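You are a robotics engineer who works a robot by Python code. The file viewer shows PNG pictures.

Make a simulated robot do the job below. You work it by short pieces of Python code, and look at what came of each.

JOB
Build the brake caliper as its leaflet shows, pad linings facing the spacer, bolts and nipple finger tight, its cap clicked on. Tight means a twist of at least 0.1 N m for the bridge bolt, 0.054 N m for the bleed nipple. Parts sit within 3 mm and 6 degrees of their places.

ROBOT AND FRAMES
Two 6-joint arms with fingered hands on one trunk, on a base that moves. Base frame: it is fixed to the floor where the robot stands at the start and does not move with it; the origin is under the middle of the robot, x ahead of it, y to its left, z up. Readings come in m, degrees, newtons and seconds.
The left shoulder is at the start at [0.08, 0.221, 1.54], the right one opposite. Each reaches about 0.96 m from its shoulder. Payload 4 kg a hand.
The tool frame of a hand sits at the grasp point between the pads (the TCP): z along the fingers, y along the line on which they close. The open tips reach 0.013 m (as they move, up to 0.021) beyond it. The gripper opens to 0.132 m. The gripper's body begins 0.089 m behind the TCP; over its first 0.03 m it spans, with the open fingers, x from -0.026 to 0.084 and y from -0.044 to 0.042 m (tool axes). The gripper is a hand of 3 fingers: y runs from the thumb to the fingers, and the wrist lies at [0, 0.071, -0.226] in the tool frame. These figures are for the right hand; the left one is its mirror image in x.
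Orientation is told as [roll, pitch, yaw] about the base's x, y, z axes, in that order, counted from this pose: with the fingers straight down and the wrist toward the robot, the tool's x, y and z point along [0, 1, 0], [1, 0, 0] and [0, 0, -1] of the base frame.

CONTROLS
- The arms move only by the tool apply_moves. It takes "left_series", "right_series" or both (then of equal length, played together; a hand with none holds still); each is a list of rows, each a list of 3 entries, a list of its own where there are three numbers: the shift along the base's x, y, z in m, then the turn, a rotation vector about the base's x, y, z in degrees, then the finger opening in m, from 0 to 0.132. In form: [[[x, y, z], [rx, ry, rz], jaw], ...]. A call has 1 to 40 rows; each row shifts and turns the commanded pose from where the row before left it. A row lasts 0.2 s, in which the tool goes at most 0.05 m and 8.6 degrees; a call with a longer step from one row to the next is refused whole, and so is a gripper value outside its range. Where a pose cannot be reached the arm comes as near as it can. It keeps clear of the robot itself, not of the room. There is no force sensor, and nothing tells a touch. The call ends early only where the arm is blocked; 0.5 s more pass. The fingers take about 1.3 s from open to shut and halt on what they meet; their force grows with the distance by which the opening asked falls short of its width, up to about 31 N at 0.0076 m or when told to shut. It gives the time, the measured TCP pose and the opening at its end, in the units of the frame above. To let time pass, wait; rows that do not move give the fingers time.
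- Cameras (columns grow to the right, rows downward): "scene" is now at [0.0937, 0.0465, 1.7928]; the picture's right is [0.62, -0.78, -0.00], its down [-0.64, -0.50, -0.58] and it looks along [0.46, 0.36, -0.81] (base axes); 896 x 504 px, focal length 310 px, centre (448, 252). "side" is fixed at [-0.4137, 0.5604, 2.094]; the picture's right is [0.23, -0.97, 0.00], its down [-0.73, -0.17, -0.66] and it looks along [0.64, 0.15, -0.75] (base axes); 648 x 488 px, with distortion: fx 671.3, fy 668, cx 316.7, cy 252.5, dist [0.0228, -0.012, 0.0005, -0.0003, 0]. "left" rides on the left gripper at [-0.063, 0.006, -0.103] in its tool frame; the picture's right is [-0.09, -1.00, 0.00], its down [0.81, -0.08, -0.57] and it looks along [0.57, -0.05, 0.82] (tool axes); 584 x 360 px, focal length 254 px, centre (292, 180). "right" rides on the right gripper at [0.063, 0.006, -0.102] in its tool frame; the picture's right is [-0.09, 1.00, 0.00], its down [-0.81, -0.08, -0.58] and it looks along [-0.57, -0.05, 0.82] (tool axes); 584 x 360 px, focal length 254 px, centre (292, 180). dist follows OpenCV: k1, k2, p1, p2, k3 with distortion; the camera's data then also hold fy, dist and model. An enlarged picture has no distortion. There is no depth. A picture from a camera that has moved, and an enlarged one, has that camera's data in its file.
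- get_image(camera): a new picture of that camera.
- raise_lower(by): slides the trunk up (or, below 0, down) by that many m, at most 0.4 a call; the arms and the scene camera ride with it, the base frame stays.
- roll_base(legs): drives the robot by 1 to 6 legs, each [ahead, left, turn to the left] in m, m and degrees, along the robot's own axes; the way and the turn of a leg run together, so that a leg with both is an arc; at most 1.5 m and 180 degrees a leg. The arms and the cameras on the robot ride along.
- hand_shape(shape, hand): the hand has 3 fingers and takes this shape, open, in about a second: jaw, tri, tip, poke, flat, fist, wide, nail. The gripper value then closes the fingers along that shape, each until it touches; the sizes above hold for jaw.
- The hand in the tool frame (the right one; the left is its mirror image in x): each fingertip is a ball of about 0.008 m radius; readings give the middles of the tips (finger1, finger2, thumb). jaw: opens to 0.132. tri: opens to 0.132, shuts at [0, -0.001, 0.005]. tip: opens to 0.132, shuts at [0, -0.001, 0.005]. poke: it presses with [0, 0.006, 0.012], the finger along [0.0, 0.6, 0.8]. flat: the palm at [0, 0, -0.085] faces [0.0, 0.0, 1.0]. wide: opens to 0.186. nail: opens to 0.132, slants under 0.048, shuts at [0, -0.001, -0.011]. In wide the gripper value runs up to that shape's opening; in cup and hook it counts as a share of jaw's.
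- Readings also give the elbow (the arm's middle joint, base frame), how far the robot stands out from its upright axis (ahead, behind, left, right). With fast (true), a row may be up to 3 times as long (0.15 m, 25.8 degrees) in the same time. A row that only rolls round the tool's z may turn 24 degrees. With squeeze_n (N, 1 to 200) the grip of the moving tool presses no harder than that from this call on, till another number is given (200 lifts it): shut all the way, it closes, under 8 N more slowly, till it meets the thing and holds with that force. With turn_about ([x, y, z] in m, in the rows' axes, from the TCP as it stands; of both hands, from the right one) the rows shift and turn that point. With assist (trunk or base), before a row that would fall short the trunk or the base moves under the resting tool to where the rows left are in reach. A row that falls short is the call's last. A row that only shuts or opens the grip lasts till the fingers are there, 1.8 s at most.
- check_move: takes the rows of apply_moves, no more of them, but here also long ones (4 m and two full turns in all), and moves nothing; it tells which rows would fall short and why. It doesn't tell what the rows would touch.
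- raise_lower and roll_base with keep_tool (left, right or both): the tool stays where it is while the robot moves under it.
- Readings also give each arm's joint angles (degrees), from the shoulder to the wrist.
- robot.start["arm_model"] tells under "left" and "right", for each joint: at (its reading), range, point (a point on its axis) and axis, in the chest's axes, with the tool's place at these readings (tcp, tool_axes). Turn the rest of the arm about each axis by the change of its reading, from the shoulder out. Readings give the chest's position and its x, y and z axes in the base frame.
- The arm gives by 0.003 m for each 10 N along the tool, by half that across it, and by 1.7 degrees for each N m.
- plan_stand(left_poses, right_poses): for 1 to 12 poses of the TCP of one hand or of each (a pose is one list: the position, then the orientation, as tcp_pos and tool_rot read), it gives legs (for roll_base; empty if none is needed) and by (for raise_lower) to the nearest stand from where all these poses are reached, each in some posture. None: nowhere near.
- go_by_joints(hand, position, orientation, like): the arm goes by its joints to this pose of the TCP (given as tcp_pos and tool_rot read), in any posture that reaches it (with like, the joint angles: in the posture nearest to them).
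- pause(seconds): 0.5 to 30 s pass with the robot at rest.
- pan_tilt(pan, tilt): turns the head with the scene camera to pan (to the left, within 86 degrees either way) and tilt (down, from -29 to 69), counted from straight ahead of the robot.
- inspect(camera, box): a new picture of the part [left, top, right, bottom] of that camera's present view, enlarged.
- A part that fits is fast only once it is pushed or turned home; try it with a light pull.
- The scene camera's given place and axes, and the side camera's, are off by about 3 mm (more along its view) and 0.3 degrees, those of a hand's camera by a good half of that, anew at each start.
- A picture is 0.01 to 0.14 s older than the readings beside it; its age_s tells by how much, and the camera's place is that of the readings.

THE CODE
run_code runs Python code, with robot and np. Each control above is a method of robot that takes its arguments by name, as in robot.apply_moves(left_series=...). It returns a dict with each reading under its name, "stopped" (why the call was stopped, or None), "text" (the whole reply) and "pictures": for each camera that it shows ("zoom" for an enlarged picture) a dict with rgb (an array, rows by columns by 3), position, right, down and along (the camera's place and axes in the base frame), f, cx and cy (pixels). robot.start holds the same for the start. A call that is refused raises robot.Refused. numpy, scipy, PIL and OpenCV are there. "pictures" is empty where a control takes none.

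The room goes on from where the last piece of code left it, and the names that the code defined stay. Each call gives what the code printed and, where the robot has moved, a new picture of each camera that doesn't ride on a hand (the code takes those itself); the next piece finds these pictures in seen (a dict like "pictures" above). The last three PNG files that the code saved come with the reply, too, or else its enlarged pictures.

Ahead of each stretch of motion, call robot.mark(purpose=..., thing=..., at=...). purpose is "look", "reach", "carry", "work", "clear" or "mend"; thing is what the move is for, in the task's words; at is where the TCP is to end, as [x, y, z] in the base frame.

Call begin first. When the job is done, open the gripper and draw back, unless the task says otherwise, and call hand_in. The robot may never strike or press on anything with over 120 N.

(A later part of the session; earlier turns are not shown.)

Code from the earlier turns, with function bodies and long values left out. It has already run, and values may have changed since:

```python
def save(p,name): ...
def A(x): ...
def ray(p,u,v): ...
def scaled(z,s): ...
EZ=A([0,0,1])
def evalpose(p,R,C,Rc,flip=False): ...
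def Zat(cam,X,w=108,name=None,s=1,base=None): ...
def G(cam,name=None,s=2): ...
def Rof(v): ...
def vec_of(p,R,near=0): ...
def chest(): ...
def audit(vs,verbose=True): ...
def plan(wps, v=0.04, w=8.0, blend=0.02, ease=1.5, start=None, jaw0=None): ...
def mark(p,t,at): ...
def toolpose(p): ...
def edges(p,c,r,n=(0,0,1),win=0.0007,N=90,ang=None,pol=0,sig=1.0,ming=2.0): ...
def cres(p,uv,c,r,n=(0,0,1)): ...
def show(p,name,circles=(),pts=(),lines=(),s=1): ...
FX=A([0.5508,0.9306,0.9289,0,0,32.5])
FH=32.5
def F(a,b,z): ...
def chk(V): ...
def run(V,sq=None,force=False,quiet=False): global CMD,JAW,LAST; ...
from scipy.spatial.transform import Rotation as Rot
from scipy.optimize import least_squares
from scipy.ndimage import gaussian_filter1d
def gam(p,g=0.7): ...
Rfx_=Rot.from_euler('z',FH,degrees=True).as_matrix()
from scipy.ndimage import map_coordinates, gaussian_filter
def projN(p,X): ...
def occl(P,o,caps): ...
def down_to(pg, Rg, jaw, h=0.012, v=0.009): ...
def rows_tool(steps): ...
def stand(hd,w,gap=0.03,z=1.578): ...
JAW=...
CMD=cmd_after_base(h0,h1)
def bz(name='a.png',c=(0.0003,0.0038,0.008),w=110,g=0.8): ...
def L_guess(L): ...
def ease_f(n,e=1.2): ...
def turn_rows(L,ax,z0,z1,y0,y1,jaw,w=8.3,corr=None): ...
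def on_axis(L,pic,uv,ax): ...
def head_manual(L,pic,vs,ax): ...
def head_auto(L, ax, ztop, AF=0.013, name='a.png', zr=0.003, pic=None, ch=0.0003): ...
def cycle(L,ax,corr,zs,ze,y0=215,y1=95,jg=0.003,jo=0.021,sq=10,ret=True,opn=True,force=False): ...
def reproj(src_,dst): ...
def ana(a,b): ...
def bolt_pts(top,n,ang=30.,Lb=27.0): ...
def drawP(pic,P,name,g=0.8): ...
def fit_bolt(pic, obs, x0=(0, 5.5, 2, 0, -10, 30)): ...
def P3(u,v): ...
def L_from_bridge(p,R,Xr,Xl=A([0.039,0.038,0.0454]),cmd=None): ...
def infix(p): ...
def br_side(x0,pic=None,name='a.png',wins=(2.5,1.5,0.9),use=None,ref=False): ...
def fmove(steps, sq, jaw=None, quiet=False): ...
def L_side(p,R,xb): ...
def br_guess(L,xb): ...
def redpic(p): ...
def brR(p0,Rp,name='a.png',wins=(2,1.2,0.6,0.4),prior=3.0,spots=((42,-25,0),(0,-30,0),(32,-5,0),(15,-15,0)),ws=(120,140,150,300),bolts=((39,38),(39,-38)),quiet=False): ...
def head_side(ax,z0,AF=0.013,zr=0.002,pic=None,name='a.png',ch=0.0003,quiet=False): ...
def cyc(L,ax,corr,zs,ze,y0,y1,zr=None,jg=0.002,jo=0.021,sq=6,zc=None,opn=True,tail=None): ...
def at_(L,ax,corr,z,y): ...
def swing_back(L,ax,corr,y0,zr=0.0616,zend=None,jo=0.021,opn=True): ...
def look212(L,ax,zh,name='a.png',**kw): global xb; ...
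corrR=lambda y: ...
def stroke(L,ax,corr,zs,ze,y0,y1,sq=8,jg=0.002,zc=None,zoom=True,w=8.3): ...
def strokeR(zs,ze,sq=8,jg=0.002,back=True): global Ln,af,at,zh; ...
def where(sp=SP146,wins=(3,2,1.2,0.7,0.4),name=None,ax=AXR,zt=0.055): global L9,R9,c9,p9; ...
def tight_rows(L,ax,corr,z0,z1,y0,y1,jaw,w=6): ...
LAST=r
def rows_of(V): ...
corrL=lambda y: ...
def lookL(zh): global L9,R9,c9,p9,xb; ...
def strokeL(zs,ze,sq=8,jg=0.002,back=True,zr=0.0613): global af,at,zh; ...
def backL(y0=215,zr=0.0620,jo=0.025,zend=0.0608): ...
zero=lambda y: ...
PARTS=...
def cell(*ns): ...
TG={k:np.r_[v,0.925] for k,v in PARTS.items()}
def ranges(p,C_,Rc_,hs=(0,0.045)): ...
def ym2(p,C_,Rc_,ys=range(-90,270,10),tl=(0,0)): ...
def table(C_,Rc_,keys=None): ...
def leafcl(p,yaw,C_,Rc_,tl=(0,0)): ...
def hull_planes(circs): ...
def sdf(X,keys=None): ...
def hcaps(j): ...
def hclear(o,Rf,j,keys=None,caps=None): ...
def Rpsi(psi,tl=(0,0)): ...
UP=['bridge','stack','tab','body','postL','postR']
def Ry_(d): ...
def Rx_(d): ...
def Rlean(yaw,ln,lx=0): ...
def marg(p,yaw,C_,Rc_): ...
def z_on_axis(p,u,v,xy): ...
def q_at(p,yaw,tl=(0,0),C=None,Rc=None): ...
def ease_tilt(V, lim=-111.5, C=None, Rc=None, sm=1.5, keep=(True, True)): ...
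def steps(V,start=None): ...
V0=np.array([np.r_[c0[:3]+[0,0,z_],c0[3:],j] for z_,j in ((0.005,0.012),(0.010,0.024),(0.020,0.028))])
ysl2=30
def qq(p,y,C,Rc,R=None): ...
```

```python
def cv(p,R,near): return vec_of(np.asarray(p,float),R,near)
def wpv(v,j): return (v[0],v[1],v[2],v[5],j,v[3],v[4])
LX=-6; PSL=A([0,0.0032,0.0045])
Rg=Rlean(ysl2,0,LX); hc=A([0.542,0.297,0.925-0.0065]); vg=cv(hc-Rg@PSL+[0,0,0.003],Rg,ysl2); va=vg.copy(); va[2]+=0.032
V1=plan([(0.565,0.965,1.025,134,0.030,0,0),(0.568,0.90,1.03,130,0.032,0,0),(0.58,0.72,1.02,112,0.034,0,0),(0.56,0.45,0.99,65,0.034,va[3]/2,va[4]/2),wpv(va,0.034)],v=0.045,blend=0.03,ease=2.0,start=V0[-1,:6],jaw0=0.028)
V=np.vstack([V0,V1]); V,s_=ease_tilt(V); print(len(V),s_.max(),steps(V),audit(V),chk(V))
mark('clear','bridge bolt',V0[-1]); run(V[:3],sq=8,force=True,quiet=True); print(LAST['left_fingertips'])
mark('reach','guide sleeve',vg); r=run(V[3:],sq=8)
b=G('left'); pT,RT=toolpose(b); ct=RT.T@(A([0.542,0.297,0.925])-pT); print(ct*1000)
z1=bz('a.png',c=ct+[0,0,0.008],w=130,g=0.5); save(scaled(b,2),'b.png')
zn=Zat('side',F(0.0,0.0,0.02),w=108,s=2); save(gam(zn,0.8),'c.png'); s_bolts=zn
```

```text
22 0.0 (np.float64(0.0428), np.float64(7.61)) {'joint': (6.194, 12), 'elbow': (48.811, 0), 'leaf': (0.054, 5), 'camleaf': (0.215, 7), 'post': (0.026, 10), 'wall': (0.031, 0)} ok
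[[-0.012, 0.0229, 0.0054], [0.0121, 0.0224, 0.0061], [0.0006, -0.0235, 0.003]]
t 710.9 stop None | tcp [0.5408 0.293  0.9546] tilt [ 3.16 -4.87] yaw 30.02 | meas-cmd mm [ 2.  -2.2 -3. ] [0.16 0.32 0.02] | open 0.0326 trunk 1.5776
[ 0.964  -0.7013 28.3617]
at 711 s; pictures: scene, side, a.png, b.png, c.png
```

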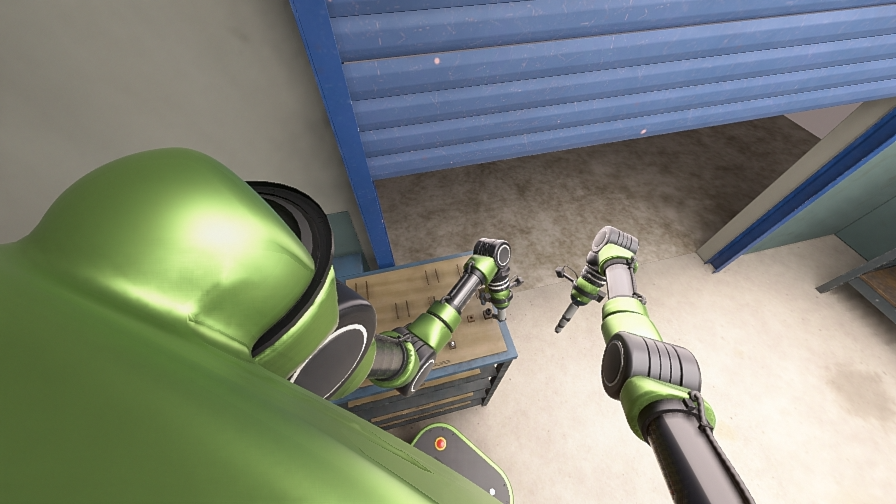

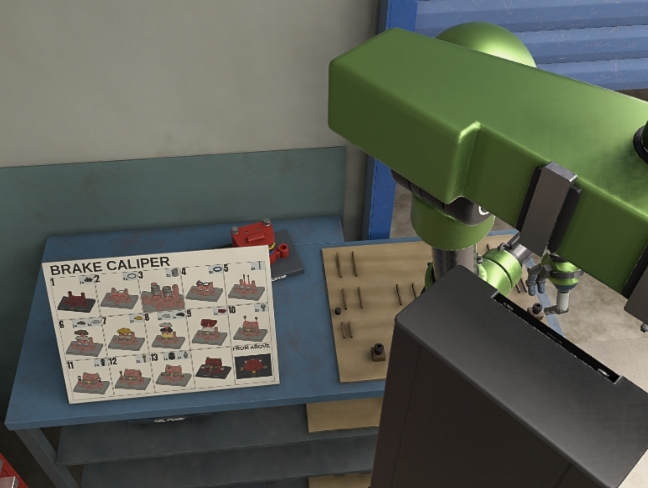

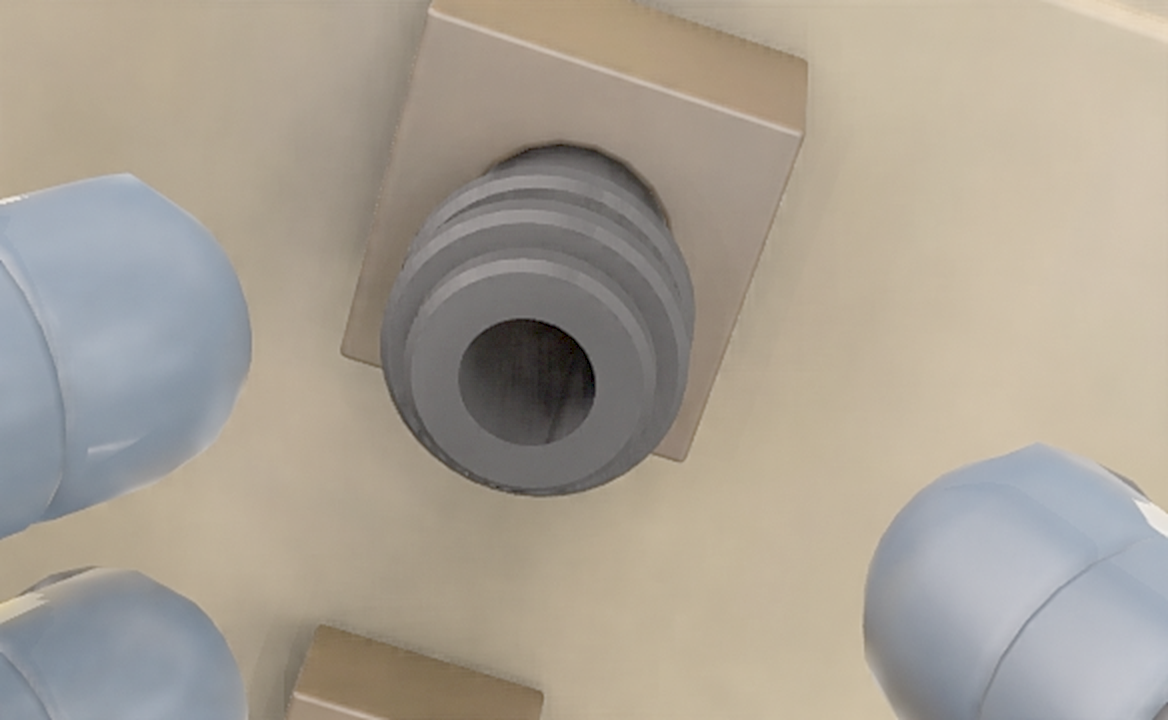

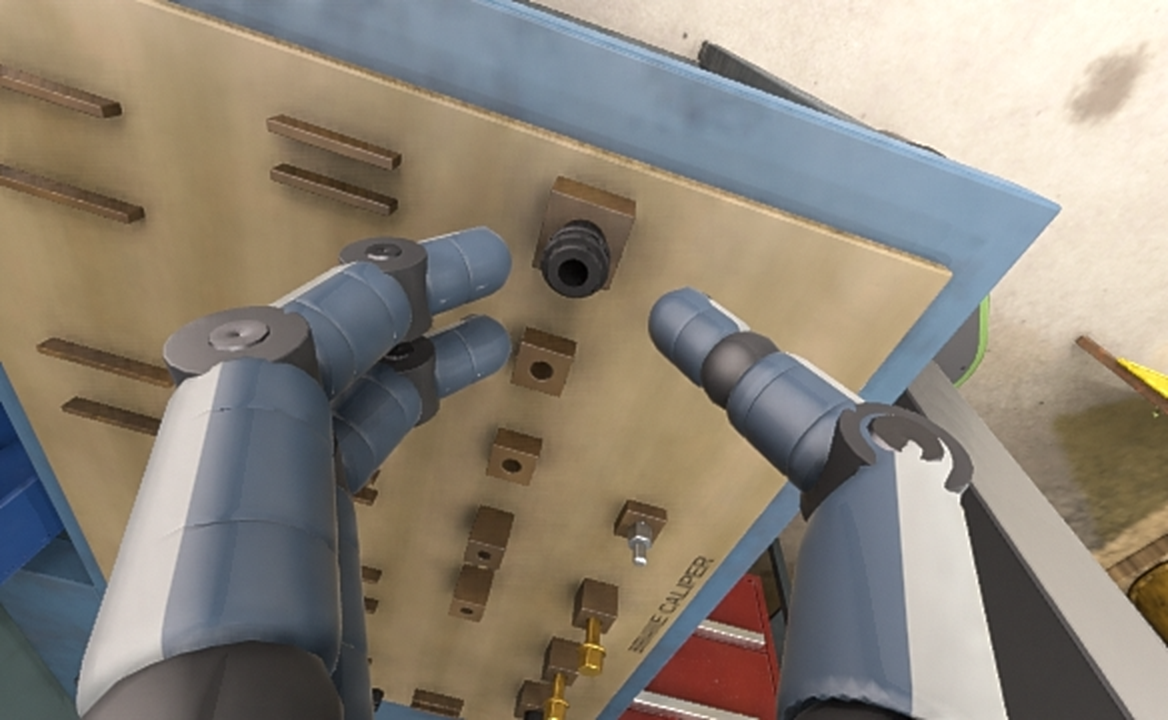

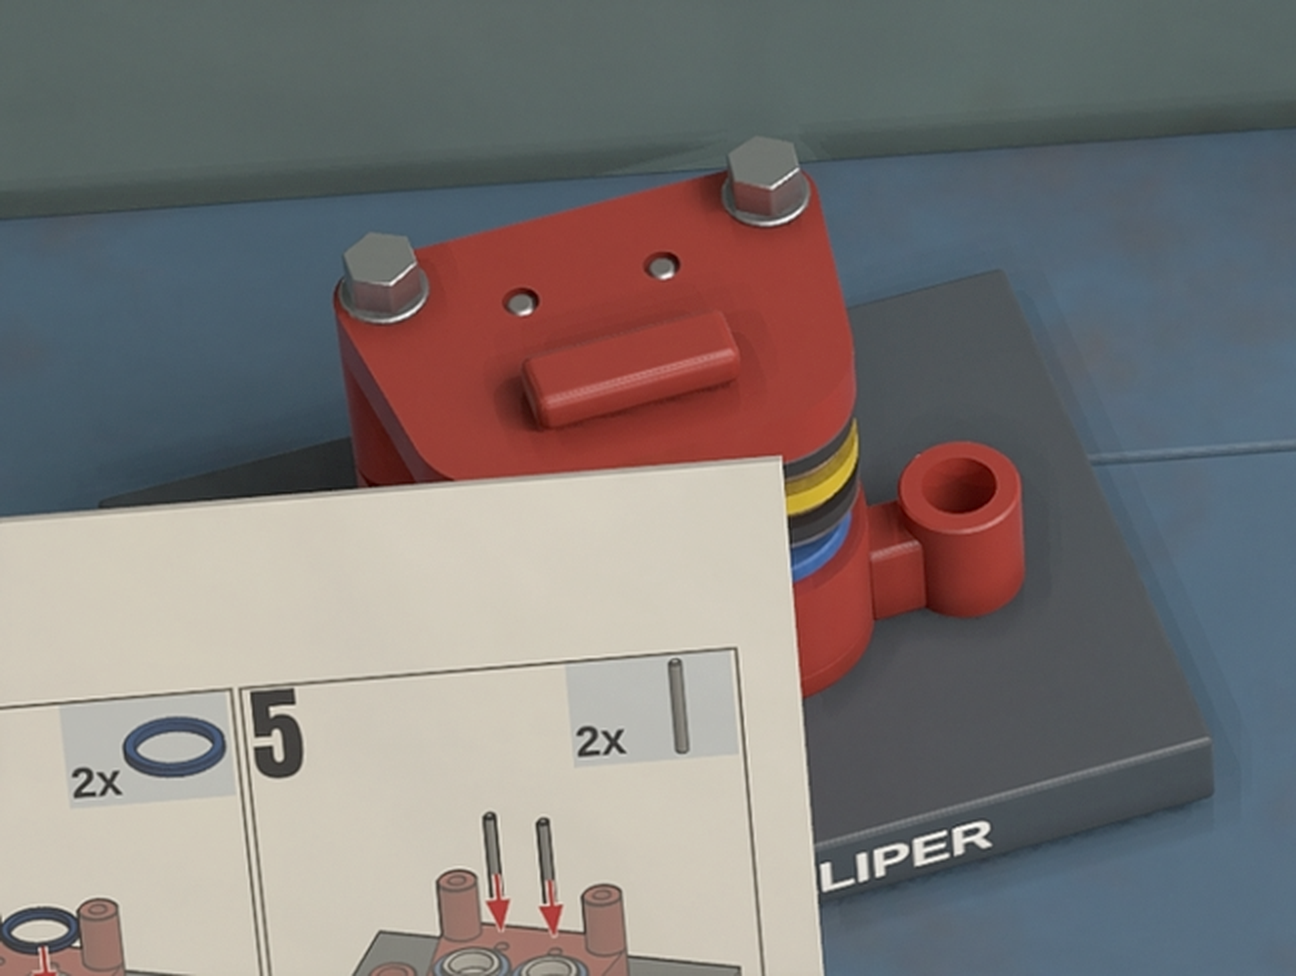

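```python
up=RT.T@EZ; print('up in tool',up.round(4))
def plane_pt(p,u,v,c,n):
    o,d=ray(p,u,v); return o+d*((c-o)@n)/(d@n)
def fitc2(p,c,r,n,fixr=False,wins=(0.0008,0.0005,0.0003),g=0.5,**kw):
    pg_=gam(p,g); c=A(c); n=A(n)/np.linalg.norm(n); e1=np.cross(n,[0,1.,0]); e1/=np.linalg.norm(e1); e2=np.cross(n,e1)
    for w in wins:
        uv=edges(pg_,c,r,n,win=w,**{'ming':0.5,**kw})
        if fixr: s=least_squares(lambda x:cres(p,uv,x,r,n)*1e3,c,loss='cauchy',f_scale=0.05,x_scale=1e-3); c=s.x
        else: s=least_squares(lambda x:cres(p,uv,c+x[0]*e1+x[1]*e2,x[2],n)*1e3,[0,0,r],loss='cauchy',f_scale=0.05,x_scale=1e-3); c=c+s.x[0]*e1+s.x[1]*e2; r=s.x[2]
    ok=np.abs(s.fun)<0.1
    return c,r,int(ok.sum()),len(uv)
c1=plane_pt(z1,527,382,ct,up); h=fitc2(z1,c1,0.0043,up); print('hole',h[0]*1000,h[1]*1000,h[2:])
t_=fitc2(z1,h[0],0.0075,up,wins=(0.0003,0.0002)); print('top',t_[0]*1000,t_[1]*1000,t_[2:])
cb=RT.T@(A([0.542,0.297,0.8875+0.015])-pT); cs=[plane_pt(z1,*q,cb,up) for q in ((431,12),(802,134),(684,459),(342,352))]; print([round(np.linalg.norm(cs[i]-cs[i-1])*1000,2) for i in range(4)],(pT+RT@np.mean(cs,0)).round(4),(pT+RT@h[0]).round(4))
show(gam(z1,0.5),'a.png',[(h[0],0.0043,up),(h[0],0.0075,up),(h[0]-up*0.0006,0.0081,up),(h[0]-up*0.0045,0.010,up),(h[0]-up*0.0105,0.010,up)]);
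zn1=scaled(Zat('left',np.r_[PARTS['nip'],0.903],98,None,1,base=b),2); save(gam(zn1,0.7),'b.png')
zg1=scaled(Zat('left',np.r_[PARTS['gp2'],0.915],98,None,1,base=b),2); save(gam(zg1,0.7),'c.png')
```

```text
up in tool [ 0.004   0.1023 -0.9947]
hole [-0.485   3.1014 28.7471] 4.342939138518935 (90, 90)
top [-0.4969  3.0897 28.7458] 7.374841691498489 (86, 90)
[np.float64(26.13), np.float64(26.36), np.float64(26.07), np.float64(26.51)] [0.546  0.2977 0.9025] [0.546  0.2977 0.925 ]
at 711 s; pictures: a.png, b.png, c.png
```

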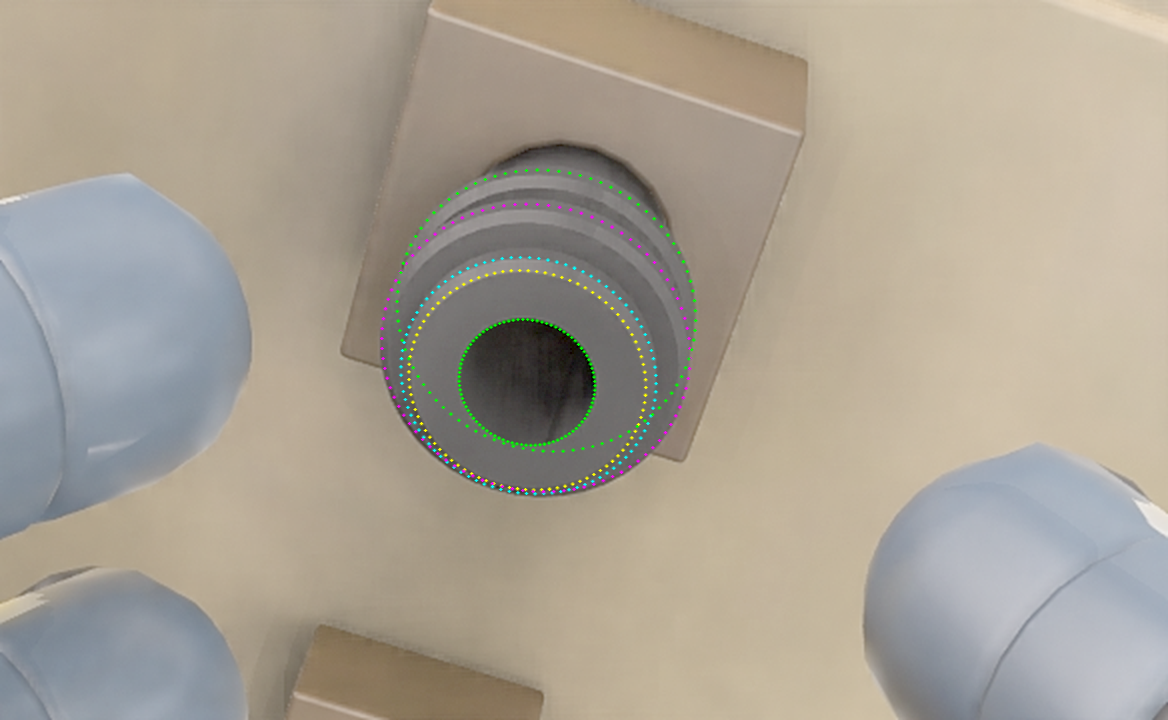

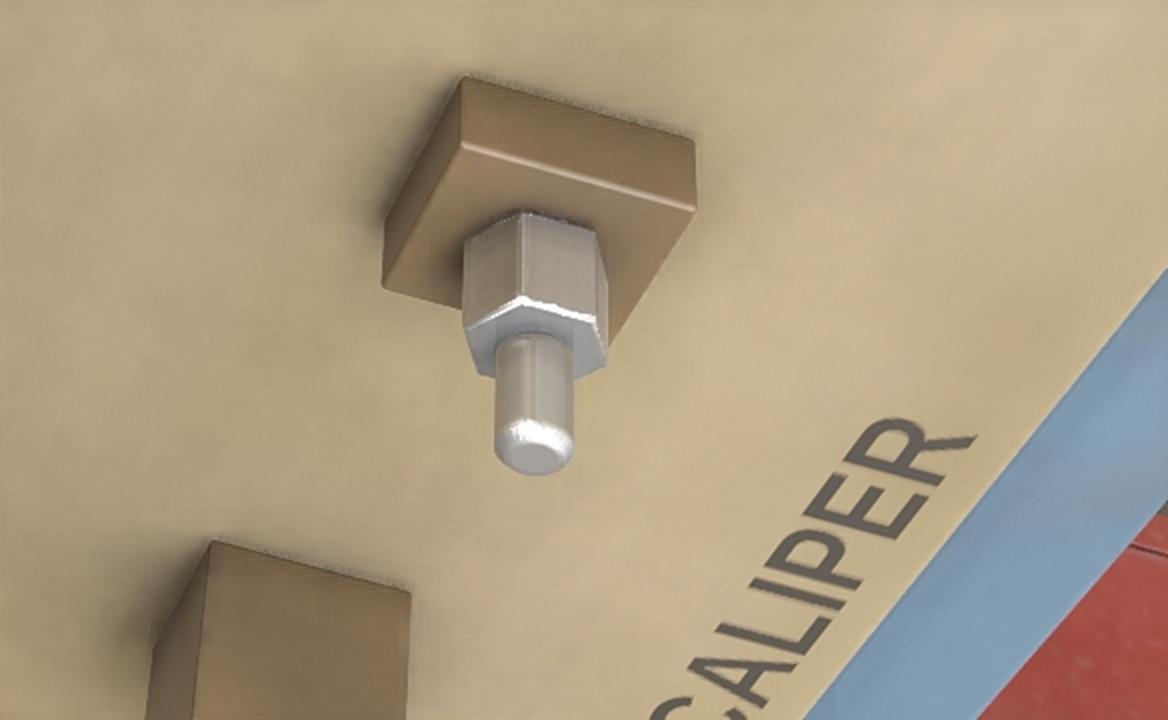

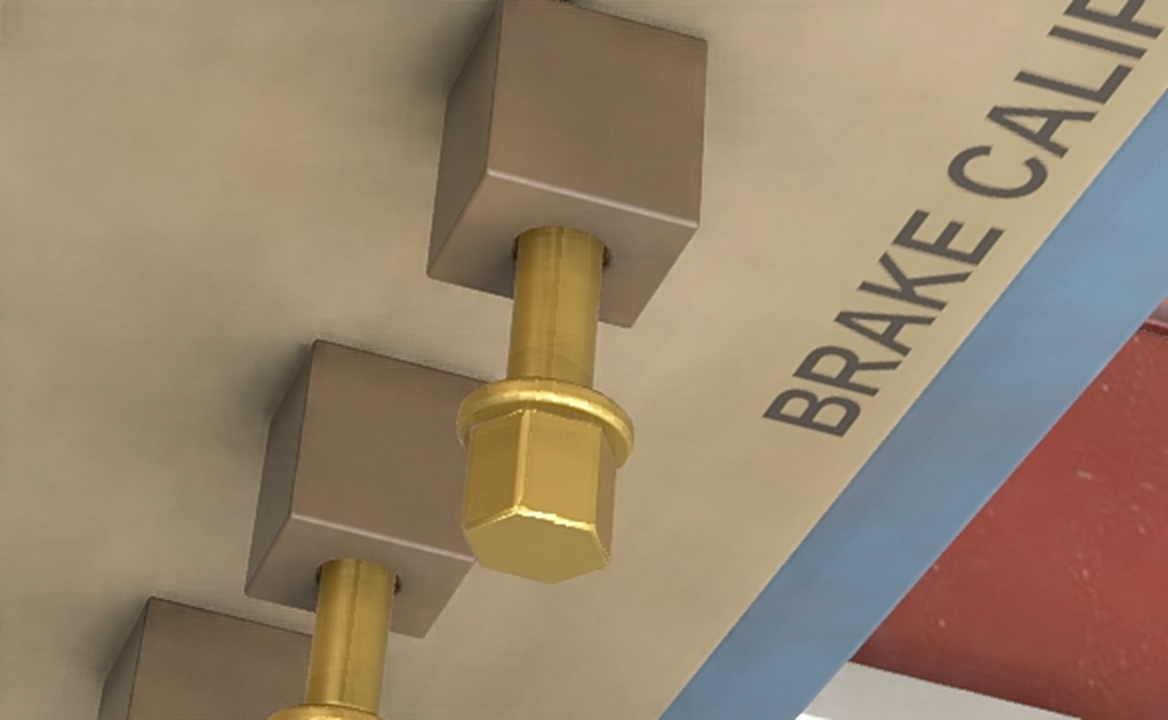

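```python
RH=0.00434
ptop=A([0.0004,0.0033,0.0045])+up*0.0065
d=Rof(CMD)@(h[0]-ptop); print(d*1000)
V=down_to(CMD[:3]+d,Rof(CMD),0.026,h=0.014,v=0.012); print(len(V),steps(V))
r=run(V,sq=5); print(LAST['left_fingertips'])
def sleeve_top(c0,n,name='a.png',w=120,g=0.5):
    z=bz(None,c=A(c0)-A(n)*0.006,w=w); h=fitc2(z,c0,RH,n,wins=(0.0015,0.0008,0.0004)); 
    o=A(z['position']); c=o+(h[0]-o)*RH/h[1]; h2=fitc2(z,c,RH,n,fixr=True,wins=(0.0004,0.0003))
    print('top',(h2[0]*1000).round(2),h2[2:]); c=h2[0]
    if name: show(gam(z,g),name,[(c,RH,n),(c,0.00737,n),(c-n*0.0042,0.00995,n),(c-n*0.010,0.00995,n)])
    return c,z
c,z2=sleeve_top(ptop,up)
```

```text
[  2.4918   0.3866 -30.635 ]
4 (np.float64(0.0109), np.float64(0.0))
t 712.2 stop None | tcp [0.5426 0.2943 0.924 ] tilt [ 3.16 -4.87] yaw 30.02 | meas-cmd mm [ 1.3 -1.3 -3. ] [0.16 0.32 0.02] | open 0.0278 trunk 1.5776
[[-0.0126, 0.022, 0.0053], [0.012, 0.0213, 0.0052], [0.0001, -0.0217, 0.0042]]
top [ 0.17  3.44 -1.47] (90, 90)
at 712 s; pictures: scene, side, a.png
```

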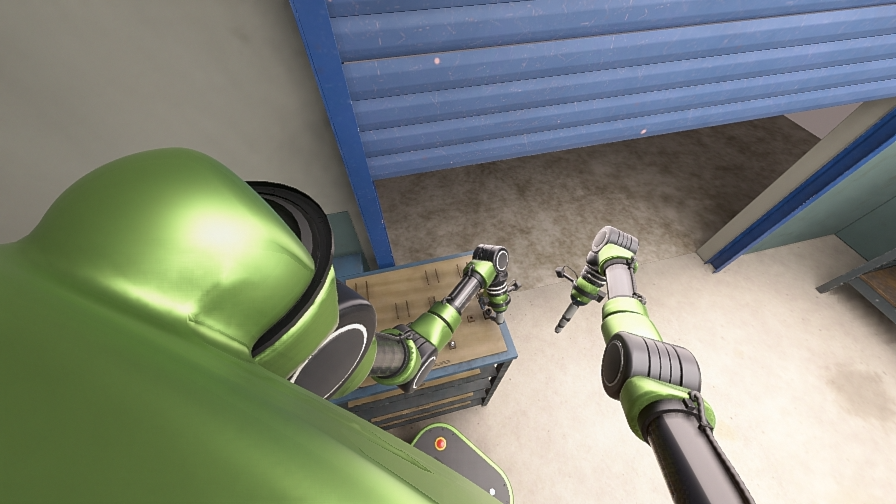

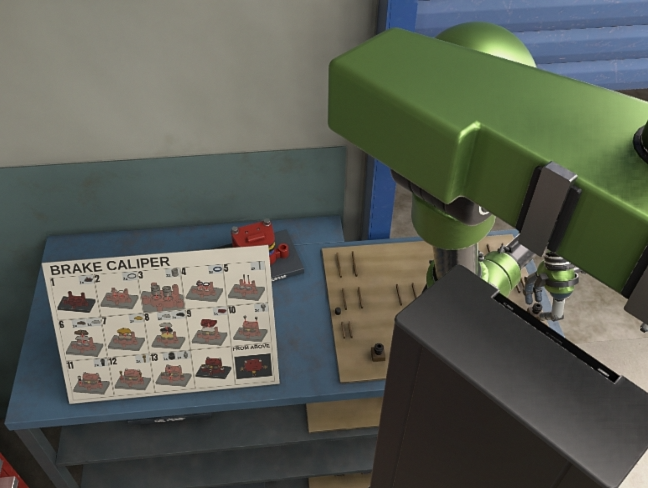

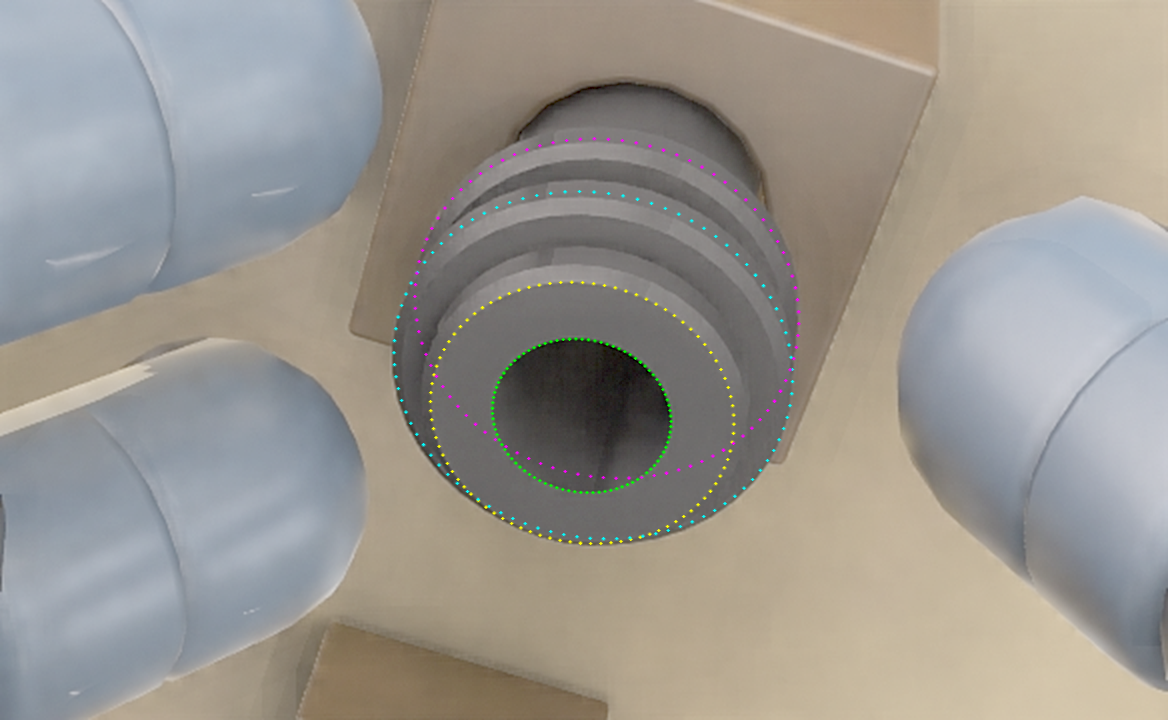

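```python
V=rows_tool([(0,-0.1,0.2,0.020),(-0.1,-0.2,0.4,0.014),(-0.1,-0.2,0.4,0.008)])
r=run(V,sq=5); print(LAST['left_fingertips'])
c,z3=sleeve_top(c,up)
```

```text
t 713.8 stop None | tcp [0.5425 0.2943 0.923 ] tilt [ 3.16 -4.87] yaw 30.02 | meas-cmd mm [ 1.3 -1.1 -3.6] [0.16 0.32 0.02] | open 0.0168 trunk 1.5776
[[-0.0122, 0.0145, 0.004], [0.0129, 0.0127, 0.0044], [-0.0006, -0.0144, 0.0032]]
top [-2.73  4.43 -5.07] (89, 90)
at 714 s; pictures: scene, side, a.png
```

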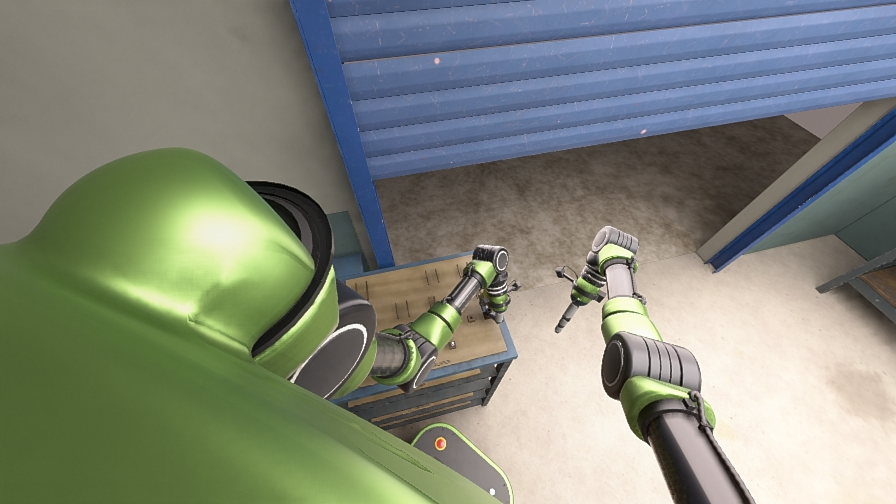

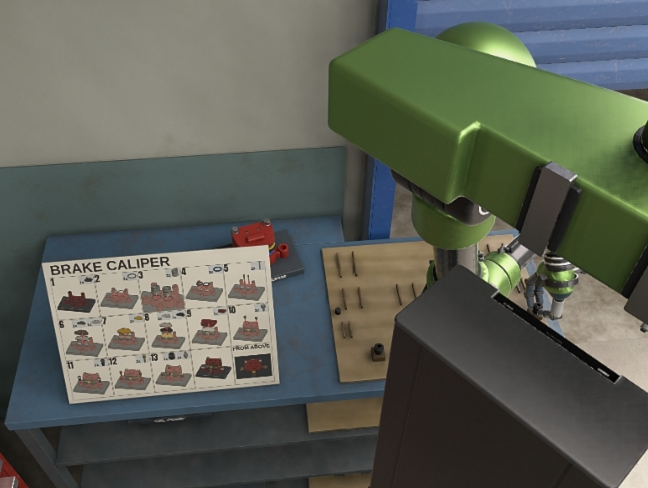

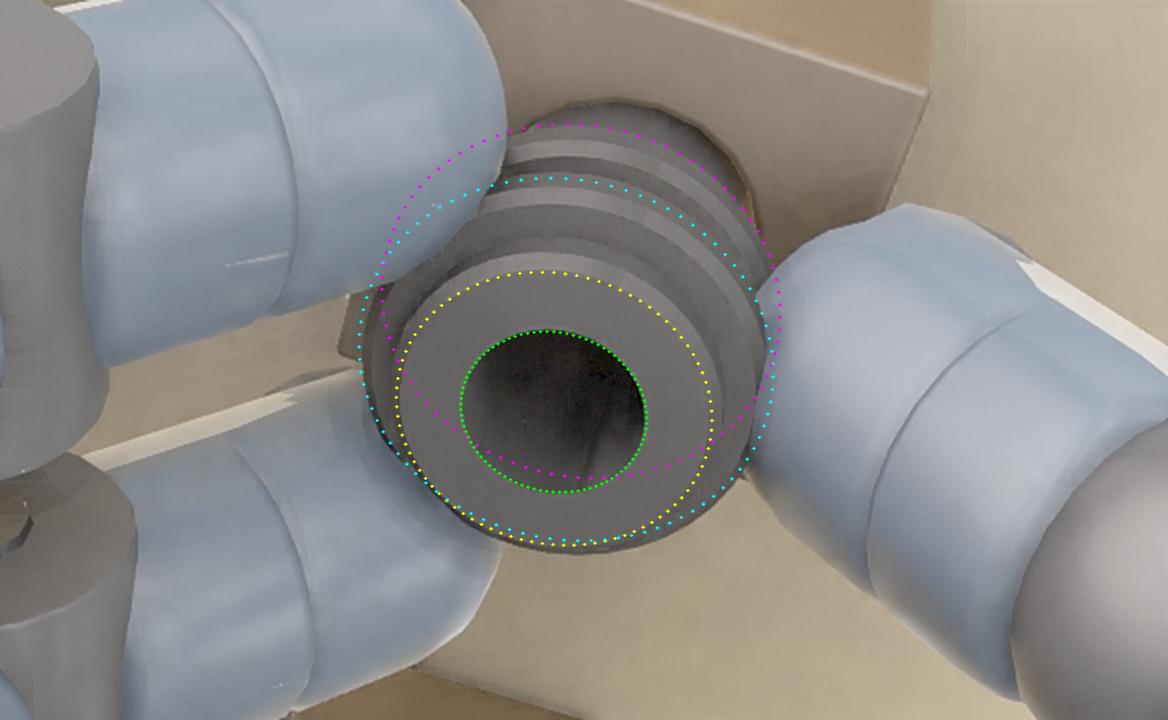

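```python
c2=A([0.17,3.44,-1.47])/1000
def ring_pts(c,n,r,dz,angs,o):
    n=A(n)/np.linalg.norm(n); e1=(o-c)-n*((o-c)@n); e1/=np.linalg.norm(e1); e2=np.cross(n,e1); t=np.radians(angs)
    N=np.outer(np.cos(t),e1)+np.outer(np.sin(t),e2); return c+n*dz+r*N,N
def ring_obs(p,Gm,c,n,r,dz,angs,win,caps=None,ming=0.25):
    o=A(p['position']); P,N=ring_pts(c,n,r,dz,angs,o); ok=np.ones(len(P),bool) if caps is None else ~occl(P,o,caps); ts=np.linspace(-win,win,41); uv=[]; H_,W_=Gm.shape[:2]
    for i in np.where(ok)[0]:
        q=projN(p,P[i]+ts[:,None]*N[i])
        if q.min()<2 or q[:,0].max()>W_-3 or q[:,1].max()>H_-3: continue
        pr=np.stack([map_coordinates(Gm[:,:,k],[q[:,1],q[:,0]],order=1) for k in range(3)],1)
        gr=gaussian_filter1d(np.linalg.norm(np.gradient(pr,axis=0),axis=1)/np.linalg.norm(q[1]-q[0]),1.2); k=gr.argmax()
        if k in (0,40) or gr[k]<ming: continue
        kk=k+0.5*(gr[k-1]-gr[k+1])/(gr[k-1]-2*gr[k]+gr[k+1]); uv.append(q[k]+(q[k+1]-q[k-1])/2*(kk-k))
    return np.array(uv).reshape(-1,2)
def gsm(p,g=0.5,s=1.5): return gaussian_filter(gam(p,g)['rgb'].astype(float),(s,s,0))
Gm=gsm(z2); o=A(z2['position']); RINGS=[]
for v_,r0,am in ((263,8.0,70),(246,8.0,50),(214,9.3,70),(197,10,70),(180,10,40),(159,9.3,40),(142,10,55),(128,10,30)):
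    r0/=1000; dzs=np.linspace(0,-0.016,161); dz=dzs[np.argmin([abs(projN(z2,ring_pts(c2,up,r0,d_,A([0.]),o)[0])[0,1]-v_) for d_ in dzs])]; x=A([r0,dz])
    for win in (0.0004,0.0003,0.0002):
        uv=ring_obs(z2,Gm,c2,up,x[0],x[1],np.linspace(-am,am,41),win)
        s=least_squares(lambda y:np.r_[cres(z2,uv,c2+up*y[1],y[0],up)*1e3,(y[0]-r0)*1e3*0.3],x,loss='cauchy',f_scale=0.04,x_scale=1e-3); x=s.x
    print(v_,(x*1000).round(2),len(uv),np.median(abs(s.fun)).round(3)); RINGS.append((x[0],x[1],am))
def draw_rings(p,c,n,rings,name,g=0.5,extra=None):
    P=np.vstack([ring_pts(c,n,r_,dz,np.linspace(-am,am,max(int(am/3),8)),A(p['position']))[0] for r_,dz,am in rings]+([] if extra is None else [extra])); drawP(p,P,name,g)
draw_rings(z2,c2,up,RINGS,'a.png')
```

```text
263 [ 7.95 -0.66] 38 0.012
246 [ 7.97 -2.39] 38 0.011
214 [ 9.34 -2.99] 41 0.012
197 [ 9.92 -3.66] 39 0.011
180 [ 9.93 -5.45] 41 0.016
159 [ 9.3  -9.03] 41 0.013
142 [ 9.94 -9.59] 41 0.015
128 [ 10.05 -11.16] 39 0.015
at 714 s; pictures: a.png
```

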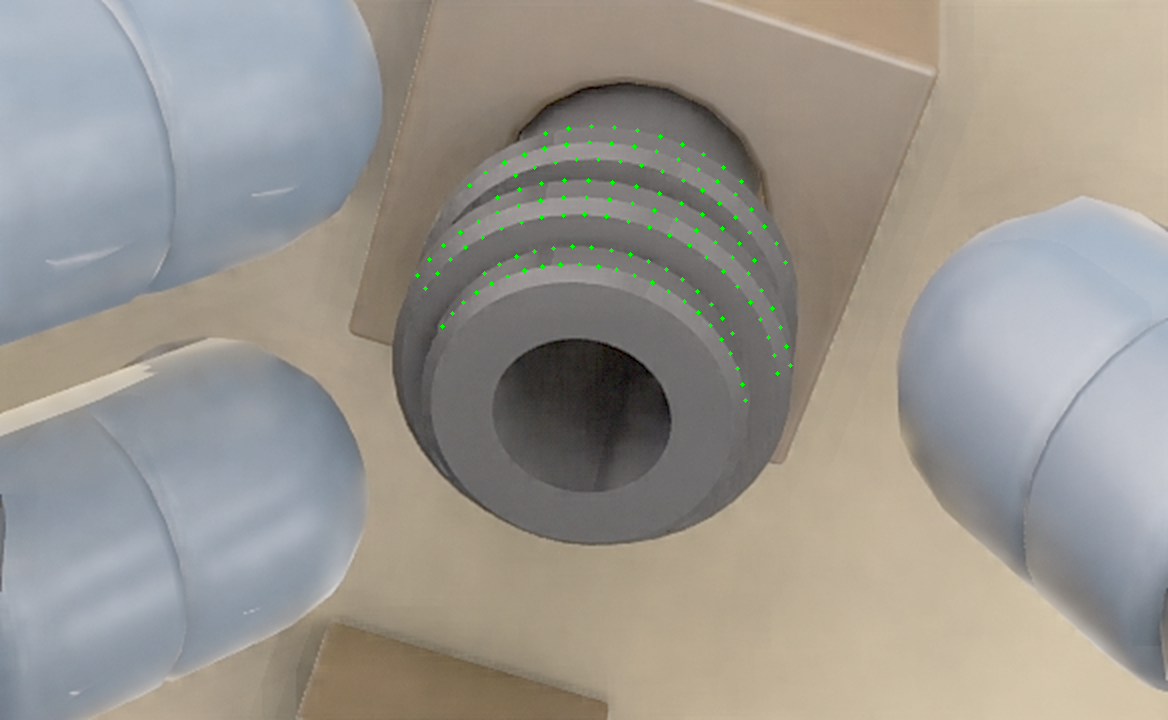

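```python
SLR=[(RH,0,180),(0.00737,0,180)]+RINGS
def fit_rings(p,c,n,rings,wins=(0.0005,0.0003,0.0002,0.00015),caps=None,g=0.5,quiet=False,coarse=0,Gm=None,ming=0.25):
    Gm=gsm(p,g) if Gm is None else Gm
    def un(x): n_=A([x[3],x[4],-1.]); return x[:3],n_/np.linalg.norm(n_)
    def one(x):
        for w in wins:
            c_,n_=un(x); obs=[(r_,dz,ring_obs(p,Gm,c_,n_,r_,dz,np.linspace(-am,am,max(int(am/2.5),12)),w,caps,ming)) for r_,dz,am in rings]; obs=[o_ for o_ in obs if len(o_[2])]
            def res(y):
                c_,n_=un(y); return np.concatenate([cres(p,uv,c_+n_*dz,r_,n_)*1e3 for r_,dz,uv in obs])
            s=least_squares(res,x,loss='cauchy',f_scale=0.04,x_scale=[1e-3]*3+[0.05]*2); x=s.x
        return int((abs(s.fun)<0.05).sum()),x,s
    x0=np.r_[c,-n[0]/n[2],-n[1]/n[2]]; out=[one(x0)]
    if coarse: out+=[one(x0+A([0,0,0,a,b_])*coarse) for a in (-1,0,1) for b_ in (-1,0,1) if a or b_]
    k,x,s=max(out,key=lambda t:t[0]); c_,n_=un(x)
    if not quiet: print('top',(c_*1000).round(2),'up',n_.round(4),'deg',np.degrees(n_[:2]).round(1),'inl',k,len(s.fun))
    return c_,n_
c,n=fit_rings(z3,c,up,SLR[:2],wins=(0.0005,0.0003,0.0002)); c,n=fit_rings(z3,c,n,SLR,caps=None); draw_rings(z3,c,n,SLR,'a.png')
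z4=bz(None,c=c-n*0.006,w=120); c,n=fit_rings(z4,c,n,SLR); print('world up',up.round(4))
```

```text
top [-1.57  4.41 -3.15] up [-0.0589  0.1164 -0.9915] deg [-3.4  6.7] inl 134 141
top [-1.62  4.41 -3.22] up [-0.0593  0.1187 -0.9912] deg [-3.4  6.8] inl 281 299
top [-1.6   4.41 -3.2 ] up [-0.0591  0.1174 -0.9913] deg [-3.4  6.7] inl 284 299
world up [ 0.004   0.1023 -0.9947]
at 714 s; pictures: a.png
```

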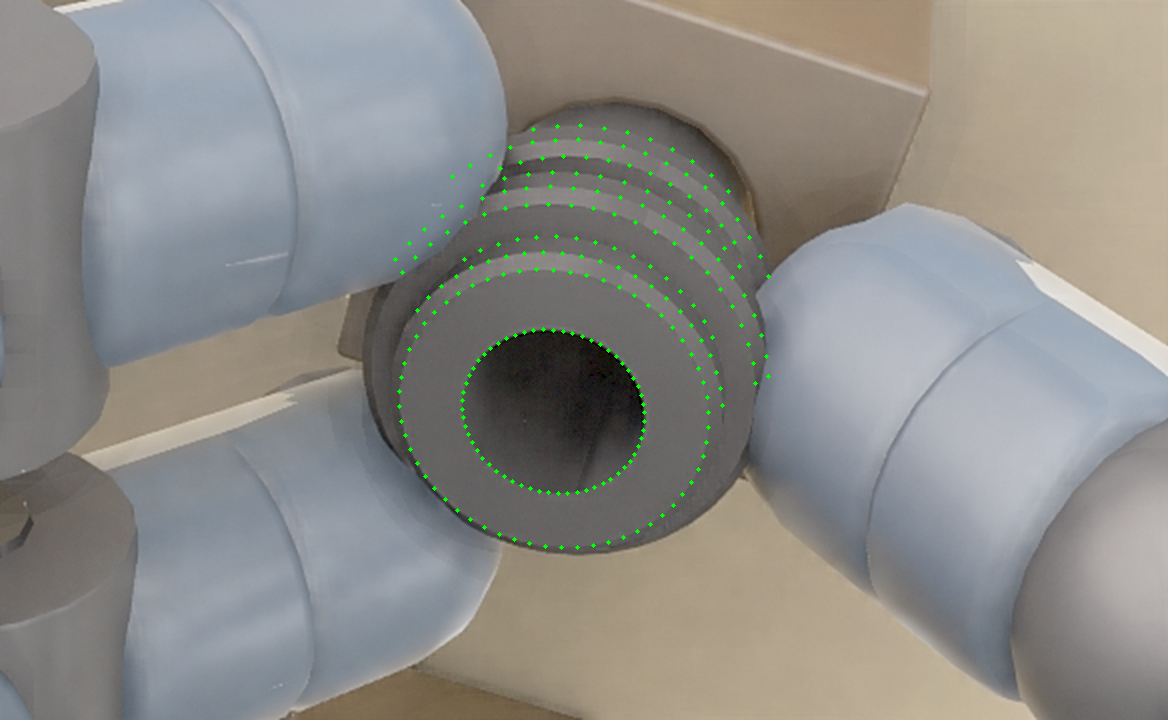

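```python
def R_up(n,yaw):
    # tool orientation with heading yaw that stands tool direction n upright
    R=Rof(np.r_[0,0,0,0,0,yaw]); a=R@n; rv=np.cross(a,EZ); s=np.linalg.norm(rv)
    return Rot.from_rotvec(rv/max(s,1e-9)*np.arcsin(s)).as_matrix()@R
LS=0.0375; EARR=A([-0.002,-0.062,-0.004]); EARL=A([-0.002,0.062,-0.004])
Re=R_up(n,0); bot=c-n*LS; ve=cv(F(*EARR)+[0,0,0.009]-Re@bot+[-0.001,0.001,0.003],Re,0); print(ve, qq(ve[:3]-[0,0,0.003],0,*chest(),Re), qq(ve[:3]-[0,0,0.012],0,*chest(),Re))
c0=CMD.copy(); V0=np.array([np.r_[c0[:3]+[0,0,z_],c0[3:],JAW] for z_ in (0.003,0.009,0.018)])
V1=plan([(c0[0]+0.001,c0[1]+0.012,0.972,29,JAW,*c0[3:5]),(0.56,0.55,0.985,12,JAW,1,-6),(ve[0]+0.002,ve[1]-0.06,ve[2]+0.006,0,JAW,*ve[3:5]),wpv(ve,JAW)],v=0.03,w=5,blend=0.025,ease=2.5,start=V0[-1,:6])
V=np.vstack([V0,V1]); V,s_=ease_tilt(V,lim=-113); print(len(V),s_,steps(V),audit(V),chk(V))
```

```text
[ 0.5774  0.8796  0.9706 -3.3931 -6.7489  0.    ] (56, -112, 87) (54, -110, 85)
26 [ 0.   0.8  1.7  2.9  4.4  6.3  8.5 10.9 13.5 15.5 17.  18.5 19.5 20.  20.  20.  19.5 19.  18.5 17.  15.5 13.5 10.5  7.   3.5  0. ] (np.float64(0.0288), np.float64(3.54)) {'joint': (2.018, 16), 'elbow': (57.574, 25), 'leaf': (0.086, 24), 'camleaf': (0.165, 24), 'post': (0.071, 20), 'wall': (0.025, 25)} ok
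at 714 s; pictures: scene, side
```

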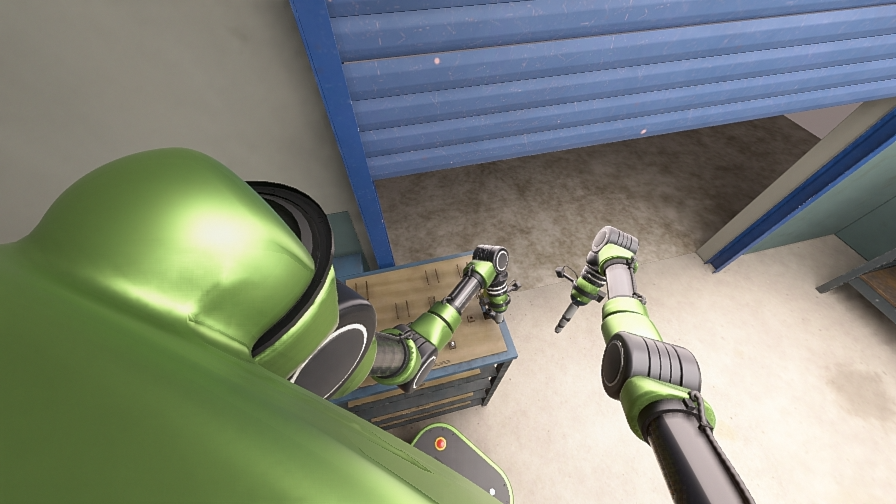

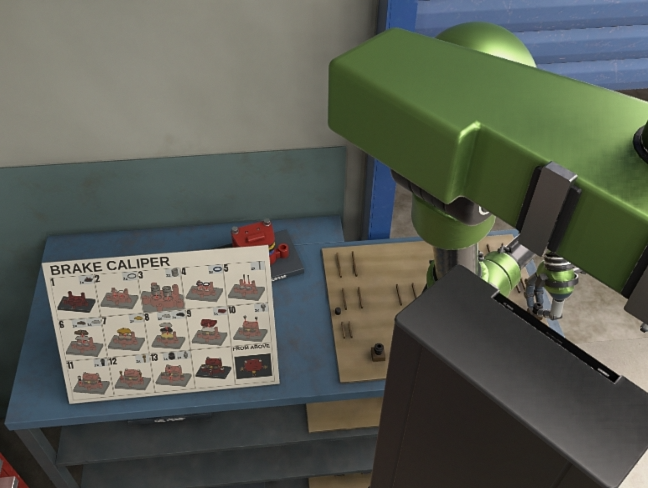

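```python
def path_clear(V,j=None,off=(0.001,-0.001,-0.003),extra=None,keys=None):
    out=[]
    for v in V:
        o=Rfx_.T@(v[:3]+off-FX)*1000
        if np.linalg.norm(o)>260: continue
        caps=hcaps((v[6]*1000 if j is None else j))+([] if extra is None else extra)
        out.append(hclear(o,Rfx_.T@Rof(v),0,keys,caps))
    return out
V1e,s_=ease_tilt(V1,lim=-113); V=np.vstack([V0,V1e]); print(s_,steps(V),chk(V))
print(path_clear(V,14,extra=[('sl',c*1000,(c-n*(LS-0.007))*1000,7)]))
mark('carry','guide sleeve',ve[:3]-[0,0,0.034])
r=run(V,sq=5); print(LAST['left_fingertips'])
z4=bz(None,c=c-n*0.014,w=140); c,n=fit_rings(z4,c,n,SLR[:2],wins=(0.001,0.0005,0.0003,0.0002)); c,n=fit_rings(z4,c,n,SLR); draw_rings(z4,c,n,SLR,'a.png')
G('left','b.png'); zn=Zat('side',F(-0.002,-0.062,0.018),w=60,s=2); save(gam(zn,0.7),'c.png')
```

```text
[ 0.   2.6  5.2  7.9 10.7 13.5 15.5 17.  18.5 19.5 20.  20.  20.  19.5 19.  18.5 17.  15.5 13.5 10.5  7.   3.5  0. ] (np.float64(0.0288), np.float64(3.64)) ok
Traceback (most recent call last):
  File "code497", line 10, in <module>
    print(path_clear(V,14,extra=[('sl',c*1000,(c-n*(LS-0.007))*1000,7)]))
          ~~~~~~~~~~^^^^^^^^^^^^^^^^^^^^^^^^^^^^^^^^^^^^^^^^^^^^^^^^^^^^
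  File "code497", line 4, in path_clear
    o=Rfx_.T@(v[:3]+off-FX)*1000
              ~~~~~~~~~^~~
ValueError: operands could not be broadcast together with shapes (3,) (6,)
at 714 s; pictures: scene, side
```

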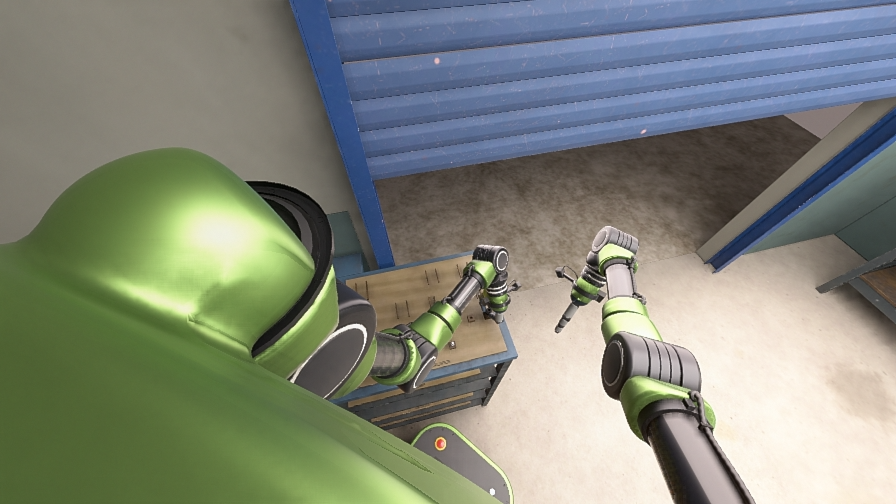

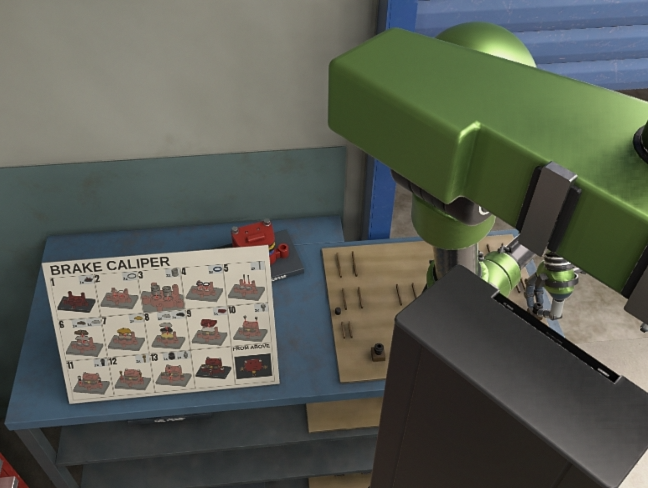

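```python
def path_clear(V,j=None,off=(0.001,-0.001,-0.003),extra=None,keys=None):
    out=[]
    for v in V:
        o=Rfx_.T@(v[:3]+off-FX[:3])*1000
        if np.linalg.norm(o)>260: continue
        caps=hcaps((v[6]*1000 if j is None else j))+([] if extra is None else extra)
        out.append(hclear(o,Rfx_.T@Rof(v),0,keys,caps))
    return out
print(path_clear(V,14,extra=[('sl',c*1000,(c-n*(LS-0.007))*1000,7)]))
```

```text
[(99,), (99,), (99,), (91.7, 'f2', 'earR'), (65.5, 'sl', 'earR'), (39.3, 'sl', 'earR'), (16.0, 'sl', 'earR'), (10.0, 'sl', 'earR'), (3.1, 'f2', 'bridge')]
at 714 s; pictures: none, as the robot has not moved
```

```python
def best_yaw(hole,c,n,zs,ys,j=(13,22)):
    for y in ys:
        Rf=Rfx_.T@R_up(n,y); out=[]
        for z_ in zs:
            o=np.r_[hole[:2]*1000,z_]-Rf@c*1000; out.append(hclear(o,Rf,j[0],UP))
        print(y,min(out),'release',hclear(o,Rf,j[1],UP))
best_yaw(EARR,c,n,np.arange(45,7,-4),range(-12,5,3))
```

```text
-12 (-2.4, 't', 'body') release (-3.0, 't', 'body')
-9 (-1.4, 't', 'body') release (-1.7, 't', 'body')
-6 (-0.3, 't', 'body') release (-0.4, 't', 'body')
-3 (0.8, 't', 'body') release (0.9, 't', 'body')
0 (1.9, 't', 'body') release (2.1, 't', 'body')
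3 (1.4, 'f2', 'body') release (3.2, 'p', 'postR')
at 714 s; pictures: none, as the robot has not moved
```

```python
bias=Rfx_@A([0,-0.002,0]); V[-1,:3]+=bias; V[-2,:3]+=bias/2; print(steps(V))
mark('carry','guide sleeve',ve[:3]-[0,0,0.034])
r=run(V,sq=5); print(LAST['left_fingertips'])
z4=bz(None,c=c-n*0.014,w=140); c,n=fit_rings(z4,c,n,SLR[:2],wins=(0.001,0.0005,0.0003,0.0002)); c,n=fit_rings(z4,c,n,SLR); draw_rings(z4,c,n,SLR,'a.png')
G('left','b.png'); zn=Zat('side',F(-0.002,-0.062,0.018),w=60,s=2); save(gam(zn,0.7),'c.png')
```

```text
(np.float64(0.0288), np.float64(3.64))
t 719.8 stop None | tcp [0.5806 0.8772 0.9673] tilt [-3.2 -6.8] yaw -0.09 | meas-cmd mm [ 2.1 -0.7 -3.3] [ 0.2  -0.05 -0.09] | open 0.0156 trunk 1.5783
[[-0.0124, 0.0144, 0.0043], [0.0129, 0.0127, 0.0044], [-0.0006, -0.0144, 0.0032]]
top [-1.58  4.36 -3.03] up [-0.0437  0.0843 -0.9955] deg [-2.5  4.8] inl 140 143
top [-1.6   4.36 -3.05] up [-0.0453  0.0865 -0.9952] deg [-2.6  5. ] inl 272 299
at 720 s; pictures: scene, side, a.png, b.png, c.png
```

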